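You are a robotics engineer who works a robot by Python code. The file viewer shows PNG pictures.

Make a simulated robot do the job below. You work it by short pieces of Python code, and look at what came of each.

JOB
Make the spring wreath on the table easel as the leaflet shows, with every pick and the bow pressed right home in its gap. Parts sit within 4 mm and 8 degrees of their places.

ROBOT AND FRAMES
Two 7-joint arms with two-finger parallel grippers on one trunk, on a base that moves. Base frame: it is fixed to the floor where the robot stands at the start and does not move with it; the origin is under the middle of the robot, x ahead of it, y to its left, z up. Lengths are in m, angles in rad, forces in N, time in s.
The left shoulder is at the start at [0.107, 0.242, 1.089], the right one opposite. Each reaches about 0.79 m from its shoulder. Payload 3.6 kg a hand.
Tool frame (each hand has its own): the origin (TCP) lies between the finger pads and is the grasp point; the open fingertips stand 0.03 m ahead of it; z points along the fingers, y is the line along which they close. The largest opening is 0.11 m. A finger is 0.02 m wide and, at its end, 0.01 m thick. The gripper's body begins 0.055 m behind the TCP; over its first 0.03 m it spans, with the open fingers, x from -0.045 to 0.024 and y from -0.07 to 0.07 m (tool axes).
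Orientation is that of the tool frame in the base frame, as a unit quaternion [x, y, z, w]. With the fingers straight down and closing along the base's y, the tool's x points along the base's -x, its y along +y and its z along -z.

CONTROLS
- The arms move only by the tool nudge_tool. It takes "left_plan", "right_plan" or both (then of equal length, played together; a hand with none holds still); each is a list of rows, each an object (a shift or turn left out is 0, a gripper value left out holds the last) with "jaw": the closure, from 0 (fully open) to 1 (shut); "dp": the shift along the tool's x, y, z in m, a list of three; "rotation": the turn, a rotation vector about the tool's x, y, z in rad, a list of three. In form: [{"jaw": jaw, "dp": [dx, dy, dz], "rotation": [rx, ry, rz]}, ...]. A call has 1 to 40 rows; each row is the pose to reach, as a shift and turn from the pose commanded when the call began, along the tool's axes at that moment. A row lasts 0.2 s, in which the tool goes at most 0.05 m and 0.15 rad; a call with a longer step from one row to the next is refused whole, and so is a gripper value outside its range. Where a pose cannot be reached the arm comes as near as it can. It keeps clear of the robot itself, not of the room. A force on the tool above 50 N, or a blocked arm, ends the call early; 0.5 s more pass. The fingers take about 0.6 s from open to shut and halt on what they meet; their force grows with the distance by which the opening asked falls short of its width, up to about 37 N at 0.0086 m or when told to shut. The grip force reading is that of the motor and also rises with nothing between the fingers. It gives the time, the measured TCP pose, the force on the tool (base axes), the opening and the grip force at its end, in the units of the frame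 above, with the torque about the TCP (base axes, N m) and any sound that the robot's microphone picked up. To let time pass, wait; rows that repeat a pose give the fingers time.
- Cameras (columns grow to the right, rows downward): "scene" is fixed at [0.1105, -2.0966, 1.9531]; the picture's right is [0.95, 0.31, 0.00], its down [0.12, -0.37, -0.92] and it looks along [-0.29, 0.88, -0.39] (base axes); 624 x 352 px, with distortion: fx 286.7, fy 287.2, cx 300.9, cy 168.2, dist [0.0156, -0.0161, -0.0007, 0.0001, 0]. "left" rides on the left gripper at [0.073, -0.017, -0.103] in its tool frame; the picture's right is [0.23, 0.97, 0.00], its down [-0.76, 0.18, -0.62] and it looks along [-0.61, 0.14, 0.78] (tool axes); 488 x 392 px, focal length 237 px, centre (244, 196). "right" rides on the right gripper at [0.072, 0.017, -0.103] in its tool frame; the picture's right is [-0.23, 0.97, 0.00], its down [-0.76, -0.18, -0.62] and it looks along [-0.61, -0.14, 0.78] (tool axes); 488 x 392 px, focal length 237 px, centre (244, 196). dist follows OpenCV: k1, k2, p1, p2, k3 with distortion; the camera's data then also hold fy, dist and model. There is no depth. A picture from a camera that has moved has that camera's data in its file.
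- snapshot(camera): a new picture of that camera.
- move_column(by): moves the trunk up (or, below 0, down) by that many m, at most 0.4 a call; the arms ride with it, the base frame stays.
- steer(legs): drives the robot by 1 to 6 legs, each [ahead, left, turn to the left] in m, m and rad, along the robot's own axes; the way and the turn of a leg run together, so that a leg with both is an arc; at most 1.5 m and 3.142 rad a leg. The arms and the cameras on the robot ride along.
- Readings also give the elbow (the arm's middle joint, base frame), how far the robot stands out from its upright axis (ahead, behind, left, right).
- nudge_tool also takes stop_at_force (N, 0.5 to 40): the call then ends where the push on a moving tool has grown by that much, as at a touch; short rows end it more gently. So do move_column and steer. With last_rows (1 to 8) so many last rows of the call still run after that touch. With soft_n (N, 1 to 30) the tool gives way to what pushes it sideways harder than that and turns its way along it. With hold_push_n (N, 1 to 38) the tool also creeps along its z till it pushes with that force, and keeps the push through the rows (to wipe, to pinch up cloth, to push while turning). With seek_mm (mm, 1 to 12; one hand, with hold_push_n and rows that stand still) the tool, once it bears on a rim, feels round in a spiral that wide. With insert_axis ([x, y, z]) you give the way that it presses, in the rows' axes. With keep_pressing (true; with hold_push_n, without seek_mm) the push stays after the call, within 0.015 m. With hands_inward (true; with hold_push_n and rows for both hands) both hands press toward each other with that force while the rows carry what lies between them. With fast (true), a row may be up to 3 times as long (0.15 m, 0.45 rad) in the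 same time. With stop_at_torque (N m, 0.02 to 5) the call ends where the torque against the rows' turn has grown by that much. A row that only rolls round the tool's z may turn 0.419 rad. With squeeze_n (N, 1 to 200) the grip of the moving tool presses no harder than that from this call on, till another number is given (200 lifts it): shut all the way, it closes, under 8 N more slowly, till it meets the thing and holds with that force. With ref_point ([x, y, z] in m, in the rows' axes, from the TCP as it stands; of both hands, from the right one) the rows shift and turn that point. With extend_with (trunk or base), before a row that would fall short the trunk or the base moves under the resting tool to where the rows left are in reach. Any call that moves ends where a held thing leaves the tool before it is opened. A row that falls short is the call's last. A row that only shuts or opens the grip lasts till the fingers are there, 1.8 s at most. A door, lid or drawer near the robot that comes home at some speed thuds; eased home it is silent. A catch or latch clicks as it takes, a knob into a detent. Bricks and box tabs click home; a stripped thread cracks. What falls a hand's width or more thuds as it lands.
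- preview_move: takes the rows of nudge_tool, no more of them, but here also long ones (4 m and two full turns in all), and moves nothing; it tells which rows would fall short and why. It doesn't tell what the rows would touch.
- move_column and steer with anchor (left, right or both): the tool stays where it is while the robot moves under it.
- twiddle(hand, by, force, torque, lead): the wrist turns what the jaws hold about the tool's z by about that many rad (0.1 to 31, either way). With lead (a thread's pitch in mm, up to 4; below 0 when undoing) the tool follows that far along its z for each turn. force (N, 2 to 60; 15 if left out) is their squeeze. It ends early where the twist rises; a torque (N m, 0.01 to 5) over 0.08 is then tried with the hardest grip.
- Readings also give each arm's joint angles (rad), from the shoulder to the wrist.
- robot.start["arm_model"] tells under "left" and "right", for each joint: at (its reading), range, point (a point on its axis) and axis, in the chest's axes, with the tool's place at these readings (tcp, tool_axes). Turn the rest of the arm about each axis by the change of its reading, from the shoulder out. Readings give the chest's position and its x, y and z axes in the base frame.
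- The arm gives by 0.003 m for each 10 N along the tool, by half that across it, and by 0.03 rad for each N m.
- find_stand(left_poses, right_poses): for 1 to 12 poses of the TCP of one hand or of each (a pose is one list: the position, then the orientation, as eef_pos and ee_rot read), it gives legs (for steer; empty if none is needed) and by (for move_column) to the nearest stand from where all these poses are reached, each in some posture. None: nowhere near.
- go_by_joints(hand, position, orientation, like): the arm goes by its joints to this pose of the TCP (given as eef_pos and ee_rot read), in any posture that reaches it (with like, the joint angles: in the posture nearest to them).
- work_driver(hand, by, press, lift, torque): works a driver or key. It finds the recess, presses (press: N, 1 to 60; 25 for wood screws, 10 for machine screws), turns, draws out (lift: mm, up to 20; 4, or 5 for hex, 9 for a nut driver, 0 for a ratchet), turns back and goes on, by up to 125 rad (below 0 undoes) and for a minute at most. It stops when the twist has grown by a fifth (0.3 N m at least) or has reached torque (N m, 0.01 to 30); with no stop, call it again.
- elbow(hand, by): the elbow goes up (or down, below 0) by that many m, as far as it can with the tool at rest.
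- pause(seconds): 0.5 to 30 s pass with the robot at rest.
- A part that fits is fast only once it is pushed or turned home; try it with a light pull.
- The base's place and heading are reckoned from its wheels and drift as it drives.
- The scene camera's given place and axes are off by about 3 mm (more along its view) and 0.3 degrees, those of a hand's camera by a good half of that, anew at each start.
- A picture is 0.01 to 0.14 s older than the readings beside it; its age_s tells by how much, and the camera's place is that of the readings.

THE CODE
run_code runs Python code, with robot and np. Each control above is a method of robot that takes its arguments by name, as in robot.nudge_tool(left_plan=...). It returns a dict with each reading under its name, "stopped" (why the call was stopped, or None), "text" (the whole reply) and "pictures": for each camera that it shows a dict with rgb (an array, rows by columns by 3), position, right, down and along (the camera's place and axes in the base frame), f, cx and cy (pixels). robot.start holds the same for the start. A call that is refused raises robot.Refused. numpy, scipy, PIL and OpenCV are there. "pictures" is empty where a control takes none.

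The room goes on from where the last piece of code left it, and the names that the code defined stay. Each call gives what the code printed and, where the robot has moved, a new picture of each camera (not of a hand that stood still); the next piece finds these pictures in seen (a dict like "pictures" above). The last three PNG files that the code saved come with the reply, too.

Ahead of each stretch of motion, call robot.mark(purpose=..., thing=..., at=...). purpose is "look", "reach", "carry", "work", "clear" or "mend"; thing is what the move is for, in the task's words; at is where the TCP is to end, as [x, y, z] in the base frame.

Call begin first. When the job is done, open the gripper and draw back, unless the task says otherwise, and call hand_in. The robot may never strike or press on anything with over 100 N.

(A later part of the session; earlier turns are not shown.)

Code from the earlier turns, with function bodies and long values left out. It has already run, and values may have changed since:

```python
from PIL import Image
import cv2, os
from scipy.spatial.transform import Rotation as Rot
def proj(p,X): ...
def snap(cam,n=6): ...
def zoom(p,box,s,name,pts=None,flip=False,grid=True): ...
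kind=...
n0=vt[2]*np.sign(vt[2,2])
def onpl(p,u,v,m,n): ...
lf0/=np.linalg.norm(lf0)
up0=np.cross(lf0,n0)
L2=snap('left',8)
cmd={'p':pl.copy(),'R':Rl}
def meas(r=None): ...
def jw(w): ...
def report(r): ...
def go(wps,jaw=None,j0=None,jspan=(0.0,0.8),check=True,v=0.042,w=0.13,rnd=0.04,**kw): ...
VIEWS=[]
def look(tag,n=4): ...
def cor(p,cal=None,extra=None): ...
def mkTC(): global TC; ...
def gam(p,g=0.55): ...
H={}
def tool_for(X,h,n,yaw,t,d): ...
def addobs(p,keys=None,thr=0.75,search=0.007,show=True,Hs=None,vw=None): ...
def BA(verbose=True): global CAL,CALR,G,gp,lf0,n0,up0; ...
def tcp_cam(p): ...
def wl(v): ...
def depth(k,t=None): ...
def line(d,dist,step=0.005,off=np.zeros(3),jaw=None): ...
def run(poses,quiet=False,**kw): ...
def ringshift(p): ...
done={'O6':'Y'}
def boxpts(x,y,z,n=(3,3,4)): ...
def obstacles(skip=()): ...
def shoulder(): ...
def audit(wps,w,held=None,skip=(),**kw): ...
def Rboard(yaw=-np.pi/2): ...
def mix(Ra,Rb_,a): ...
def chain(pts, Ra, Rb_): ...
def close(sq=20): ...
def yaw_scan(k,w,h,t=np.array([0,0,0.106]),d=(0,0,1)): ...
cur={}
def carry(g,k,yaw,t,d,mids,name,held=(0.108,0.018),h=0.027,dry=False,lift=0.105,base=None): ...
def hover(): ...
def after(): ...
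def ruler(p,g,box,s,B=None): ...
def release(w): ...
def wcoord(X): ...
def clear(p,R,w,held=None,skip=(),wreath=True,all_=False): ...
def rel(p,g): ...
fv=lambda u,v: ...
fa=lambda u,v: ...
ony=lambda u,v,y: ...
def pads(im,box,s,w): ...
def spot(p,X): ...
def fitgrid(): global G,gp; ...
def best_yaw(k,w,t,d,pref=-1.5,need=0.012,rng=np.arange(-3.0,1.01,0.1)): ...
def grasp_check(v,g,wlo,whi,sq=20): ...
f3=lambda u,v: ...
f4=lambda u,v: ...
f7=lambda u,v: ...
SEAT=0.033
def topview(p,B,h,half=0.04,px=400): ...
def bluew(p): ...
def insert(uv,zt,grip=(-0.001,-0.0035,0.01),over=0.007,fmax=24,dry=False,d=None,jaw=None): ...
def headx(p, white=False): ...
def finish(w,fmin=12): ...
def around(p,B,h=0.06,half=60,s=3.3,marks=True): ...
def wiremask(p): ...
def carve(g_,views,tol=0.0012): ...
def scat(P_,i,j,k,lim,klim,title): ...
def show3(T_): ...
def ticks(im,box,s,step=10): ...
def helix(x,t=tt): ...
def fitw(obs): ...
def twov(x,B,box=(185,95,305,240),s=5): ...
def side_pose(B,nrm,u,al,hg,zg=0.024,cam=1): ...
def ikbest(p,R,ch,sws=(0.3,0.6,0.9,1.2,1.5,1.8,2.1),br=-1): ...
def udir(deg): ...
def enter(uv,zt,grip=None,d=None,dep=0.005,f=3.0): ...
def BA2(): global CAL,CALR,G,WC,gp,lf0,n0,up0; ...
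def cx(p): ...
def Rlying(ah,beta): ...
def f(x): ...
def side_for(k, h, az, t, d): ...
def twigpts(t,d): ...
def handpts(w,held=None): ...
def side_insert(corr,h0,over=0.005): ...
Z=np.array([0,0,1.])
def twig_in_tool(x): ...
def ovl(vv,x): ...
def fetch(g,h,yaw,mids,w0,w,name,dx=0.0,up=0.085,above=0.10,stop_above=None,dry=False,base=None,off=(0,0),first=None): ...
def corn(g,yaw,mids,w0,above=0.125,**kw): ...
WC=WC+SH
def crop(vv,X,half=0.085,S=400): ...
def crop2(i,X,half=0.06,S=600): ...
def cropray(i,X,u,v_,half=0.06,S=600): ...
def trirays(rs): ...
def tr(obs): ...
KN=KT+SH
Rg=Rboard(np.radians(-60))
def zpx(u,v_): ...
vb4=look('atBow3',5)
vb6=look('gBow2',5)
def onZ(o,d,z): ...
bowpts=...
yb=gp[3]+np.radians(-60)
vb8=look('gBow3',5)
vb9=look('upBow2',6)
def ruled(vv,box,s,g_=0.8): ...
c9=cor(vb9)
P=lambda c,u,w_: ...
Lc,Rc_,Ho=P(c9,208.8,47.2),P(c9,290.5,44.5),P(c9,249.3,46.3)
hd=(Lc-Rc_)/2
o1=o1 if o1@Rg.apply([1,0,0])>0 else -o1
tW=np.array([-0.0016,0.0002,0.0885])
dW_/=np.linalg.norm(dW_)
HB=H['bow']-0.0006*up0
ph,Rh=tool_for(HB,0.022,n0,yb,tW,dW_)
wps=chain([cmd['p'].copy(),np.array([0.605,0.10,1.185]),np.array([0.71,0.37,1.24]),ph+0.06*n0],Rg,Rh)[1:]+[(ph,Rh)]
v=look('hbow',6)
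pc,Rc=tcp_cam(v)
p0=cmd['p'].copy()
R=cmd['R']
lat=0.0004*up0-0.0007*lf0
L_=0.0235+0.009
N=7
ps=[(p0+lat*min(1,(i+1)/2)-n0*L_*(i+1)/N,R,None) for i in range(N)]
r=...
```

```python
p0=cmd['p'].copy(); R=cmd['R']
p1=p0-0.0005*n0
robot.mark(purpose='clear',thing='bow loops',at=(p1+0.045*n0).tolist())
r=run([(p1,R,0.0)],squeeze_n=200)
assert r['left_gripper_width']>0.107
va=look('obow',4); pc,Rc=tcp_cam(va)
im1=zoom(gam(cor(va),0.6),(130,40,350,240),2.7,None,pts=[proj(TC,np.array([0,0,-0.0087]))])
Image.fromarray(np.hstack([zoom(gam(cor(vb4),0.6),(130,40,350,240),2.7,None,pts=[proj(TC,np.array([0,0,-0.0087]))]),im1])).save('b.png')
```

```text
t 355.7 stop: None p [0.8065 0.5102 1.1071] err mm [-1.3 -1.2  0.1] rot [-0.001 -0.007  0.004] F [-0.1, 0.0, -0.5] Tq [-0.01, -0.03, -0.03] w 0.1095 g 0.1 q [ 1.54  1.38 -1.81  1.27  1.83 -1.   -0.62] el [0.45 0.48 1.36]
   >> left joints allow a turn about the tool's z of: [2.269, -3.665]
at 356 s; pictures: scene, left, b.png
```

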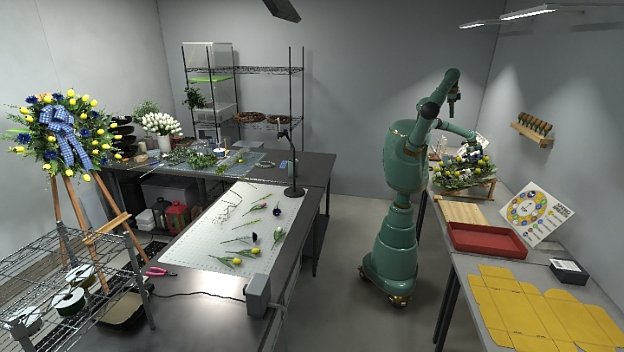

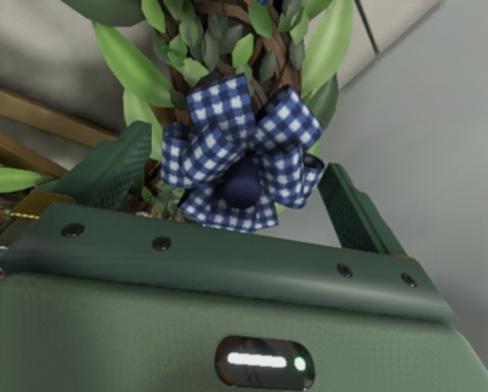

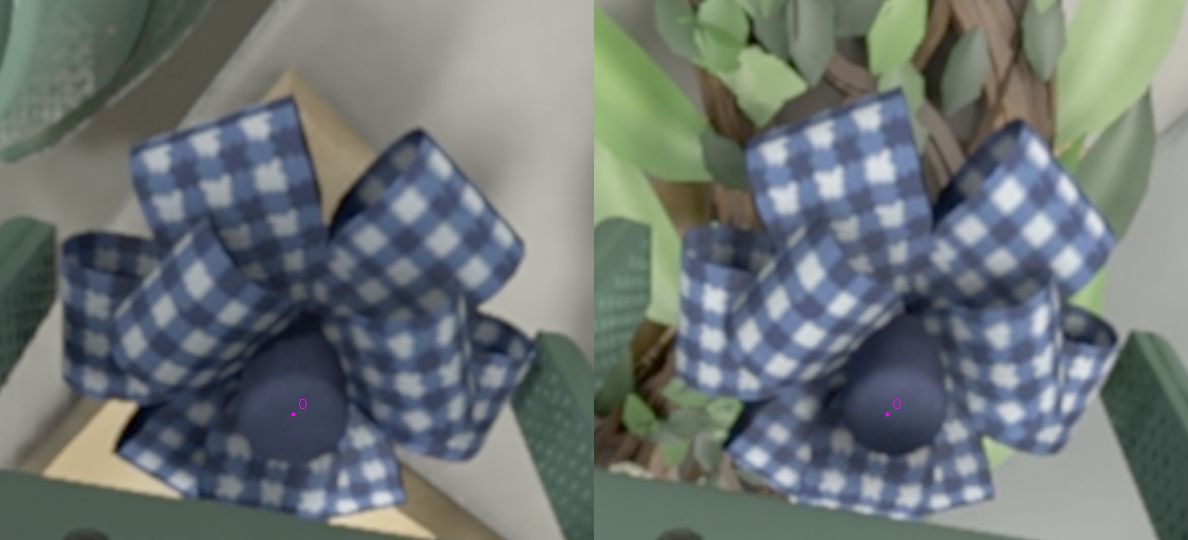

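```python
p0=cmd['p'].copy(); lat=R.apply([0.001,0.001,0])
pt=p0+0.046*n0+lat
robot.mark(purpose='work',thing='bow, pressed home by its knot',at=(p0+0.027*n0).tolist())
r=run([(p0+0.02*n0,R,0.0),(p0+0.04*n0+lat/2,R,0.0),(pt,R,0.0),(pt,R,0.5),(pt,R,jw(0.001)),(pt,R,jw(0.001))])
print(r['left_gripper_width']); assert r['left_gripper_width']<0.01 and np.linalg.norm(r['left_ft_force'])<2.5
vq=look('pbow0',4)
# contact is about 7 mm on, the seat 11 mm further, and the arm gives 0.42 mm for each N
r=run(line(-n0,0.0073+0.011+0.0075),stop_at_force=22)
print([l for l in r['text'].split('\n') if 'heard' in l])
vp_=look('pbow1',4); pc,Rc=tcp_cam(vp_); print('TCP height',wl(pc-HB),wl(meas()[0]-HB),'F',wl(np.array(r['left_ft_force']))/1e3)
Image.fromarray(np.hstack([zoom(gam(cor(x),0.6),(130,40,350,240),2.7,None) for x in (vq,vp_)])).save('b.png')
```

```text
t 358.0 stop: None p [0.7883 0.5103 1.1509] err mm [-1.1 -1.   1.7] rot [ 0.002 -0.006  0.005] F [-0.7, 0.5, 0.1] Tq [0.02, 0.0, 0.0] w 0.0 g 28.9 q [ 1.61  1.47 -1.75  1.4   1.82 -1.16 -0.53] el [0.42 0.49 1.37]
   >> left joints allow a turn about the tool's z of: [2.443, -3.491]
0.0
t 359.6 stop: None p [0.7962 0.5105 1.1326] err mm [-3.6 -1.6  6.9] rot [-0.003 -0.01   0.004] F [-6.3, -1.0, 12.9] Tq [-0.08, 0.06, -0.04] w 0.0 g 29.4 q [ 1.56  1.43 -1.76  1.34  1.83 -1.09 -0.58] el [0.44 0.49 1.37]
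   >> left joints allow a turn about the tool's z of: [2.443, -3.491]
   >> heard: snap
['heard: snap']
TCP height [ 0.2 -0.4 93. ] [-0.4 -0.7 93.8] F [-0.5603 -0.486  14.3718]
at 360 s; pictures: scene, right, left, b.png
```

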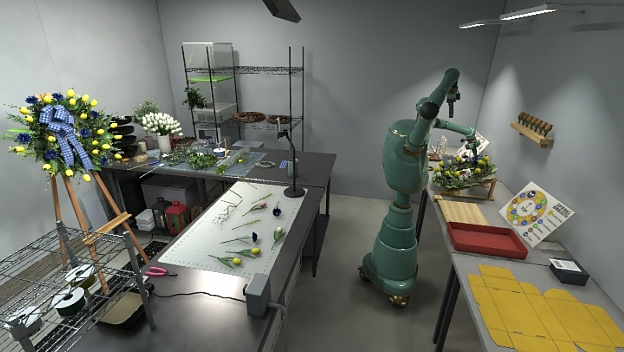

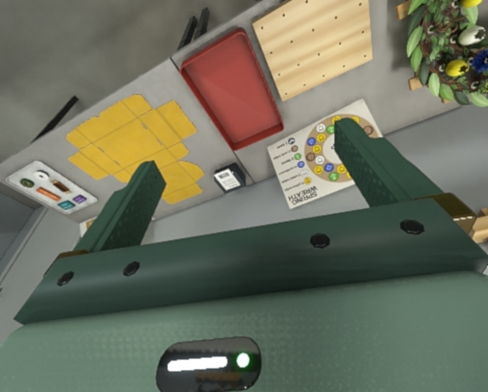

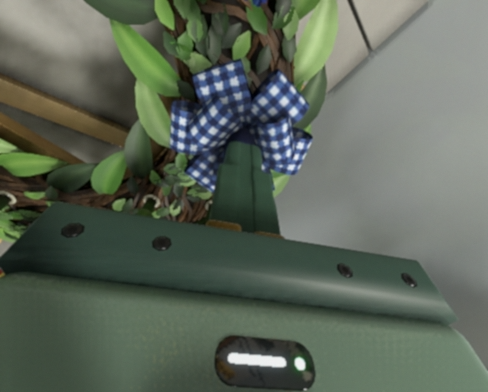

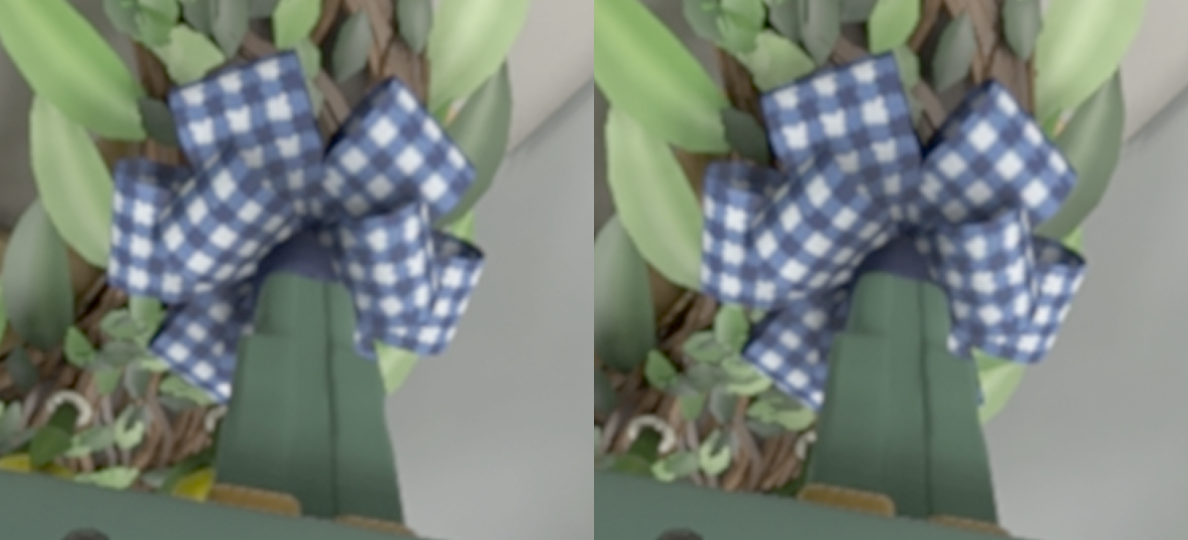

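```python
done['bow']='bow'
R=cmd['R']; xt=R.apply([1,0,0])
Rf=R*Rot.from_rotvec([0,0.12,0])
for Rf in (R,R*Rot.from_rotvec([0,0.15,0]),R*Rot.from_rotvec([0,0.3,0])):
  for off,hh in ((0.14,0.40),(0.08,0.38),(0.02,0.38)):
    pf=WC+off*xt+hh*n0
    cam=dict(TC); cam['position']=pf+Rf.apply(TC['position'])
    for k_ in ('right','down','along'): cam[k_]=Rf.apply(TC[k_])
    uv=np.array([proj(cam,H[k]+h_*n0) for k in H for h_ in (0,0.07)])
    print(off,hh,np.round(pf,3),'u',np.round([uv[:,0].min(),uv[:,0].max()]),'v',np.round([uv[:,1].min(),(uv[:,1]-0.13*uv[:,0]).max()]),round(np.linalg.norm(pf-0.19*Rf.apply([0,0,1])-shoulder()),3))
```

```text
0.14 0.4 [0.475 0.514 1.327] u [128. 320.] v [ 27. 185.] 0.343
0.08 0.38 [0.515 0.465 1.32 ] u [121. 339.] v [-25. 172.] 0.311
0.02 0.38 [0.547 0.415 1.332] u [117. 358.] v [-95. 149.] 0.291
0.14 0.4 [0.475 0.514 1.327] u [126. 310.] v [ 65. 214.] 0.328
0.08 0.38 [0.515 0.465 1.32 ] u [121. 326.] v [ 20. 199.] 0.3
0.02 0.38 [0.547 0.415 1.332] u [120. 341.] v [-35. 176.] 0.286
0.14 0.4 [0.475 0.514 1.327] u [123. 302.] v [ 97. 245.] 0.314
0.08 0.38 [0.515 0.465 1.32 ] u [119. 316.] v [ 57. 229.] 0.291
0.02 0.38 [0.547 0.415 1.332] u [121. 327.] v [ 12. 204.] 0.282
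at 360 s; pictures: none, as the robot has not moved
```

```python
Rf=R*Rot.from_rotvec([0,0.05,0]); pf=WC+0.11*xt+0.41*n0
wps=[(cmd['p']+0.08*n0,R),(pf,Rf)]
audit(wps,0.11,skip=('bow',),rnd=0.04)
robot.mark(purpose='clear',thing='finished wreath',at=pf.tolist())
r=go(wps,jaw=0.0,j0=jw(0.001),jspan=(0.15,0.7)); print([l for l in r['text'].split('\n') if 'heard' in l])
vf=look('final',8); c=cor(vf)
zoom(gam(c,0.75),(90,0,360,225),4.4,'a.png')
zoom(gam(c,0.75),(90,0,360,225),4.4,'b.png',pts={k+kind.get(k,''):H[k]+(0.06 if kind.get(k)!='Y' and kind.get(k)!='W' else 0.07)*n0 for k in H});
```

```text
12 rows; wrist-shoulder 0.325 0.509 clear []
t 362.7 stop: None p [0.4833 0.4875 1.3406] err mm [-3.3 -1.2 -1.5] rot [ 0.003 -0.008  0.003] F [-0.1, 0.3, 0.0] Tq [0.04, -0.01, -0.02] w 0.1094 g 0.1 q [ 1.71  2.33 -1.07  2.22  2.46 -2.08 -0.19] el [0.16 0.47 1.37]
   >> left joints allow a turn about the tool's z of: [3.316, -3.491]
[]
at 363 s; pictures: scene, right, left, a.png, b.png
```

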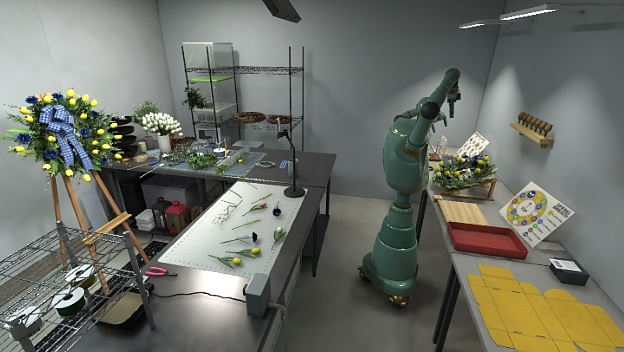

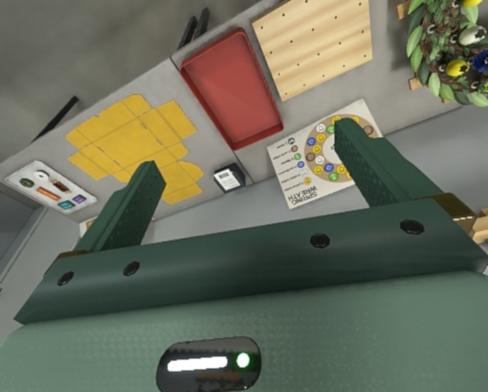

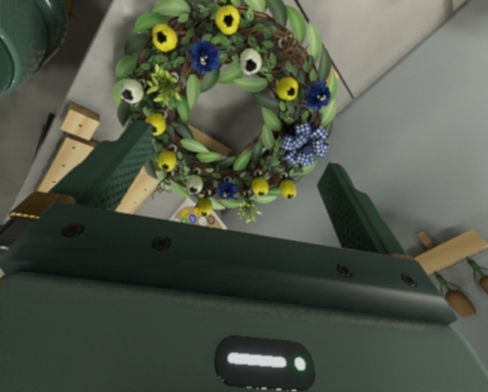

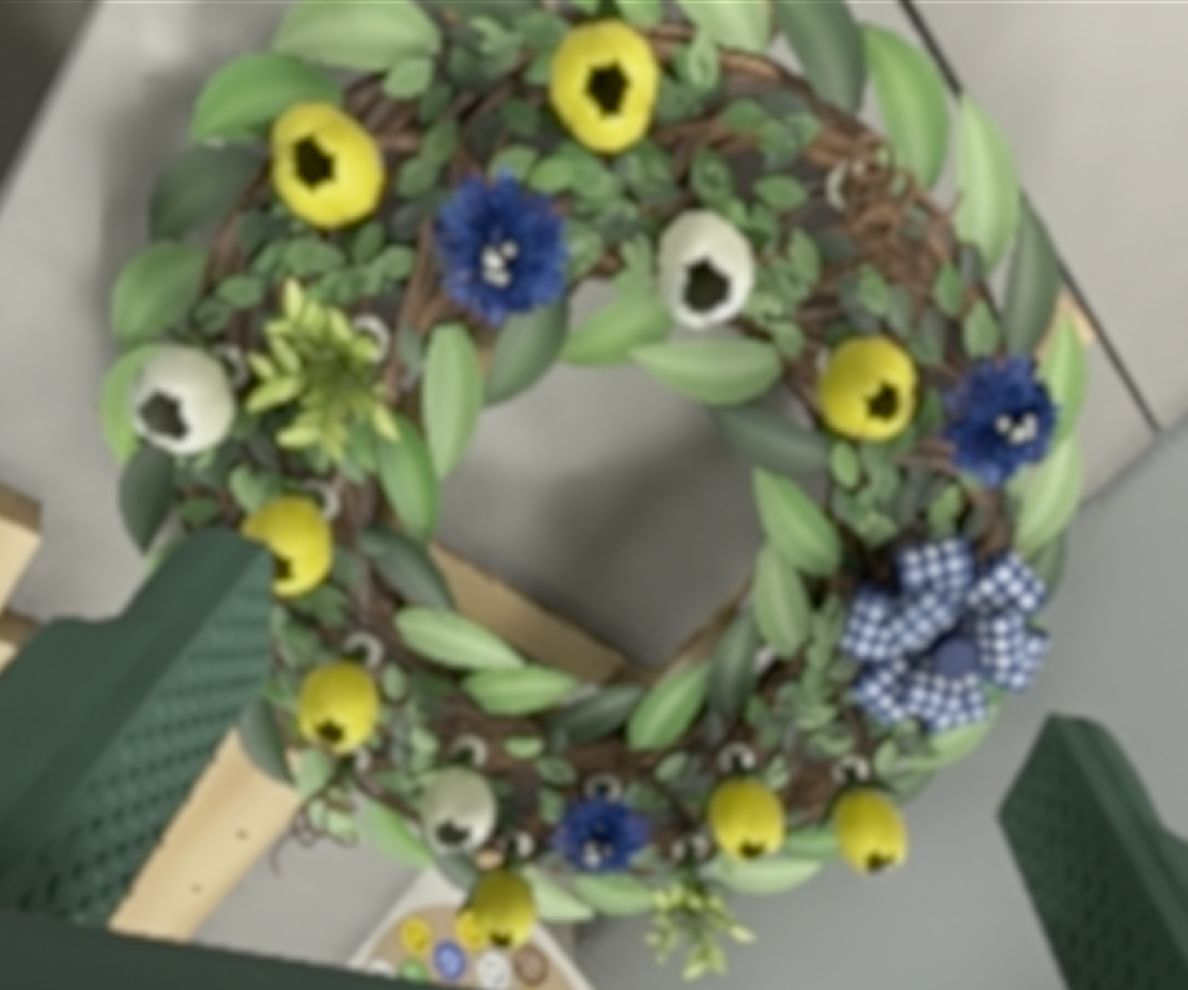

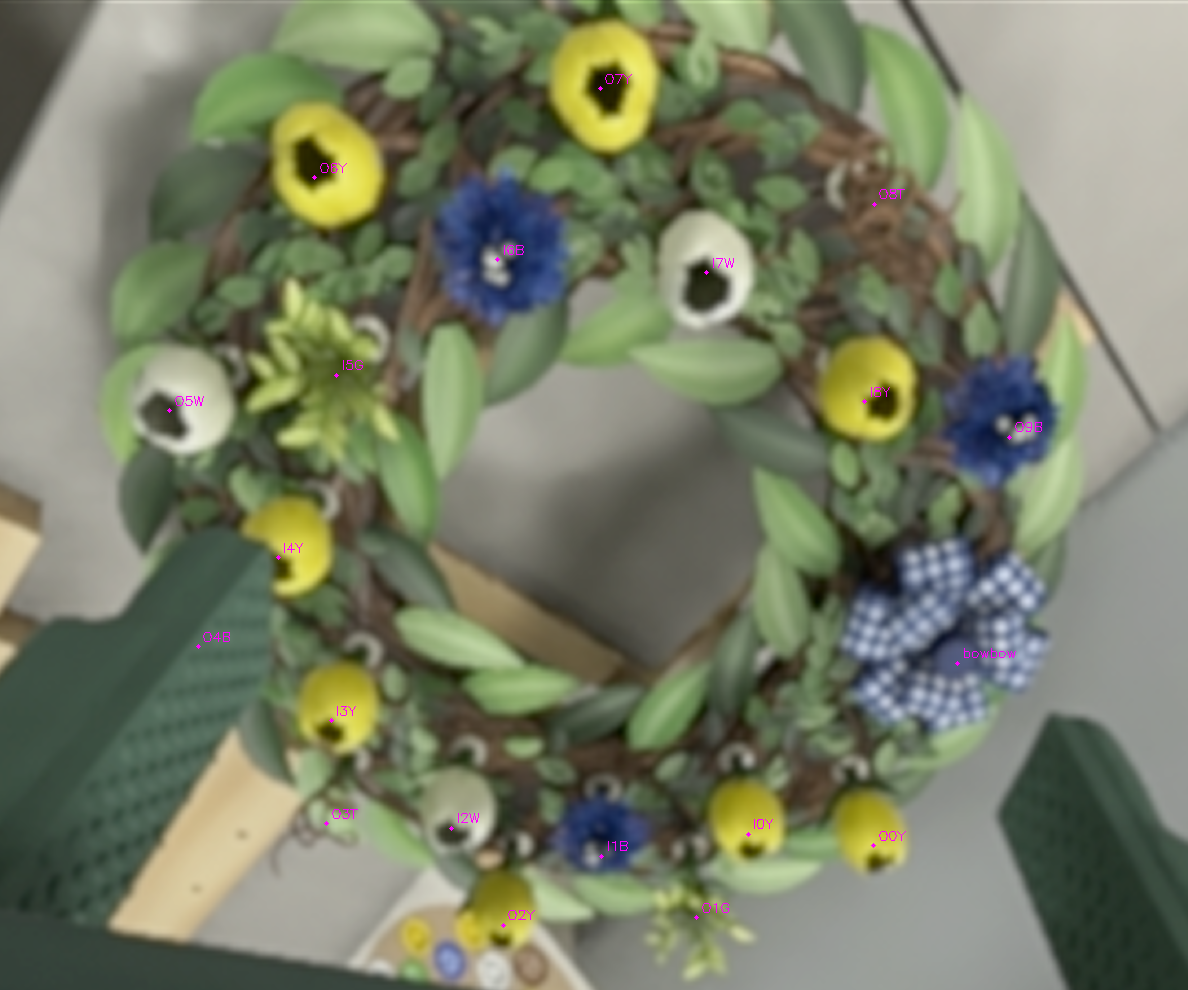

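```python
def flat(c,O,ex,ey,half,S=600):
    t=np.linspace(-half,half,S); U,V=np.meshgrid(t,t); P=O+U[...,None]*ex-V[...,None]*ey
    uv=proj(c,P.reshape(-1,3)).reshape(S,S,2).astype(np.float32); return cv2.remap(c['rgb'],uv[...,0],uv[...,1],cv2.INTER_CUBIC)
wimg=flat(gam(cor(vf),0.75),WC+0.06*n0,-lf0,up0,0.25)
ims=[cv2.resize(gam(globals()[n_],0.8)['rgb'][:250],None,fx=0.8,fy=0.8) for n_ in ['L3','L4','L5','L6','L7','L8','R1','R2','R3']]
Image.fromarray(np.vstack([np.hstack(ims[i:i+3]) for i in (0,3,6)])).save('b.png')
l2=zoom(L2,(185,120,300,205),8,None)[::-1,::-1]
Image.fromarray(np.hstack([np.pad(wimg,((0,80),(0,0),(0,0))),l2])).save('a.png')
s_=snap('scene',8); zoom(s_,(415,120,575,270),6,'c.png');
```

```text
at 363 s; pictures: b.png, a.png, c.png
```

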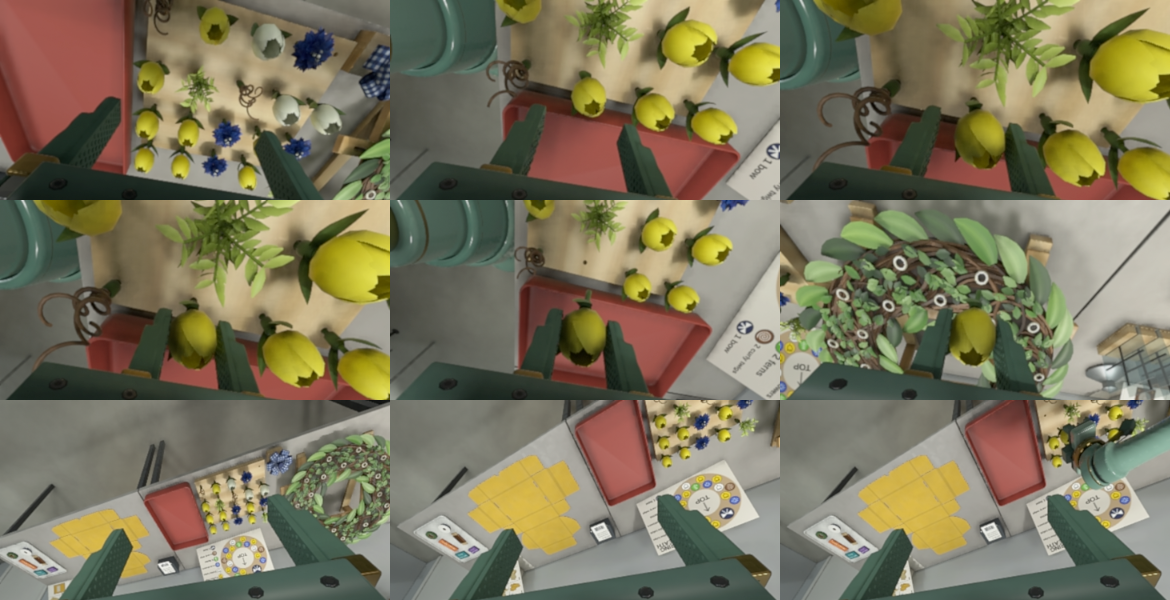

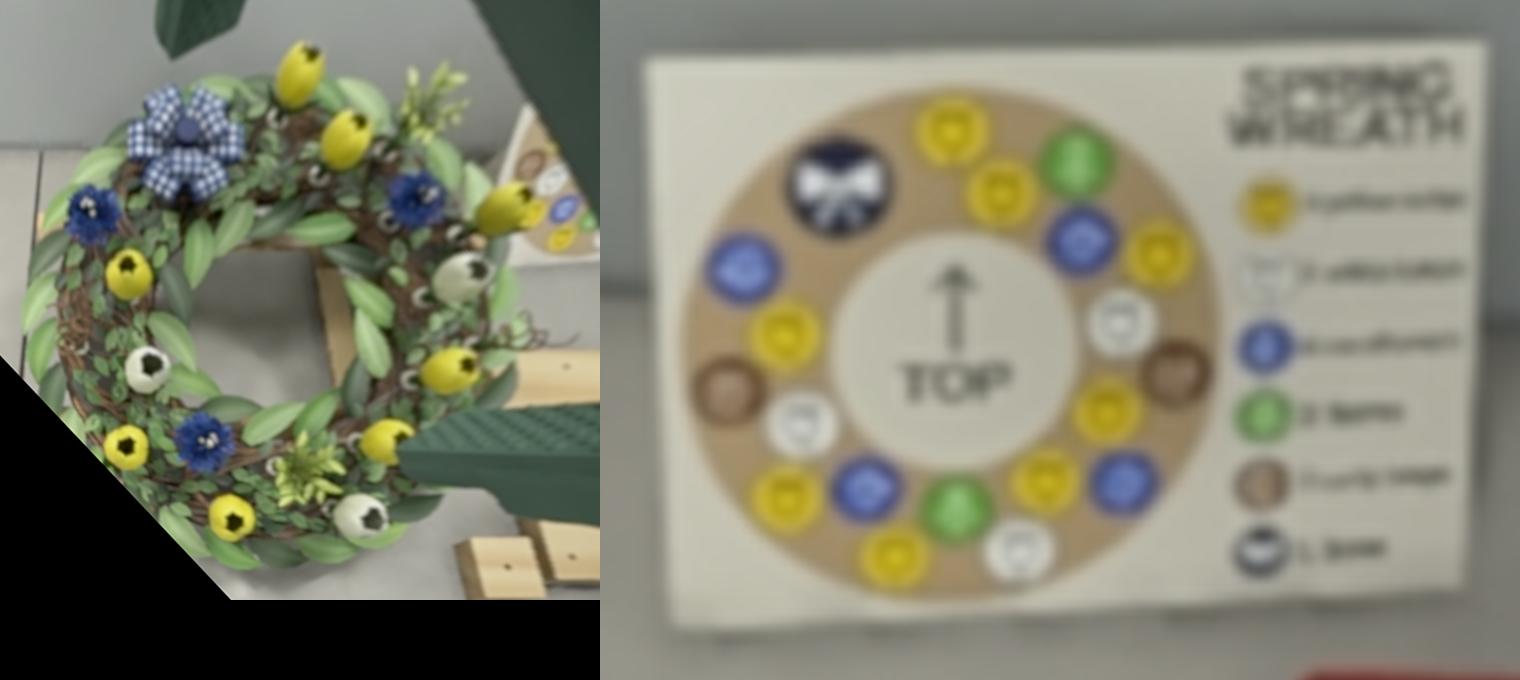

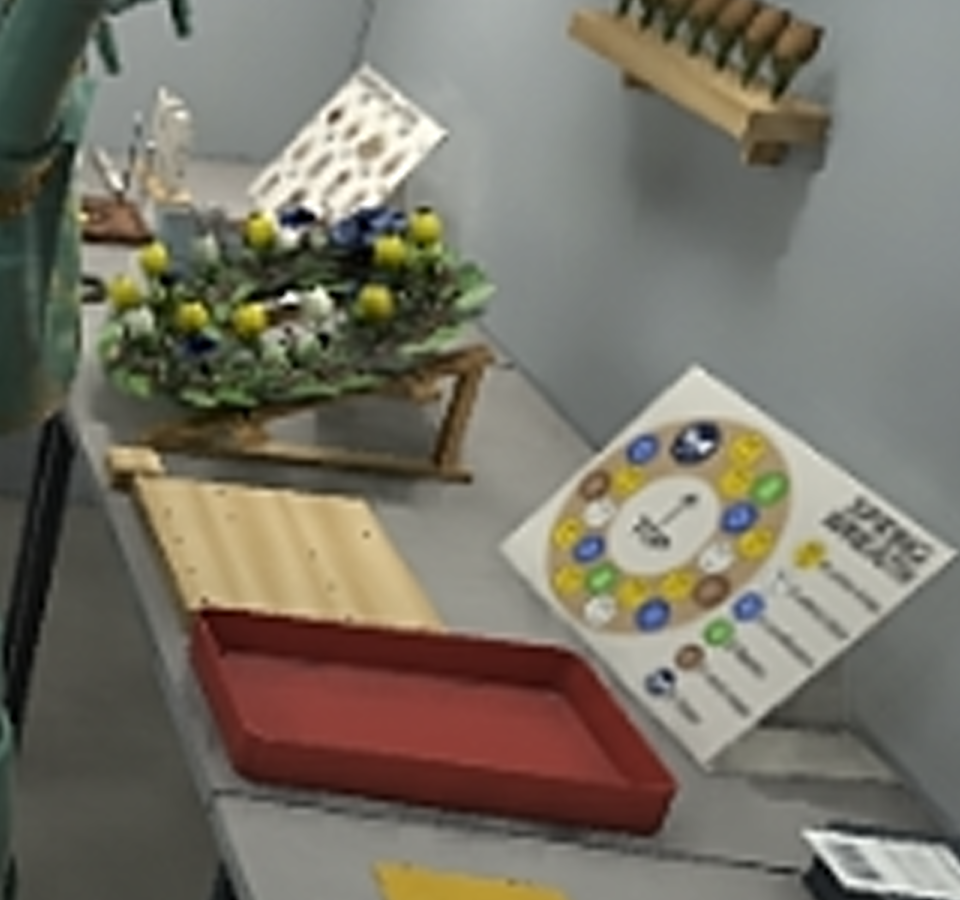

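Request:
hand_in()

```text
Handed in.
```

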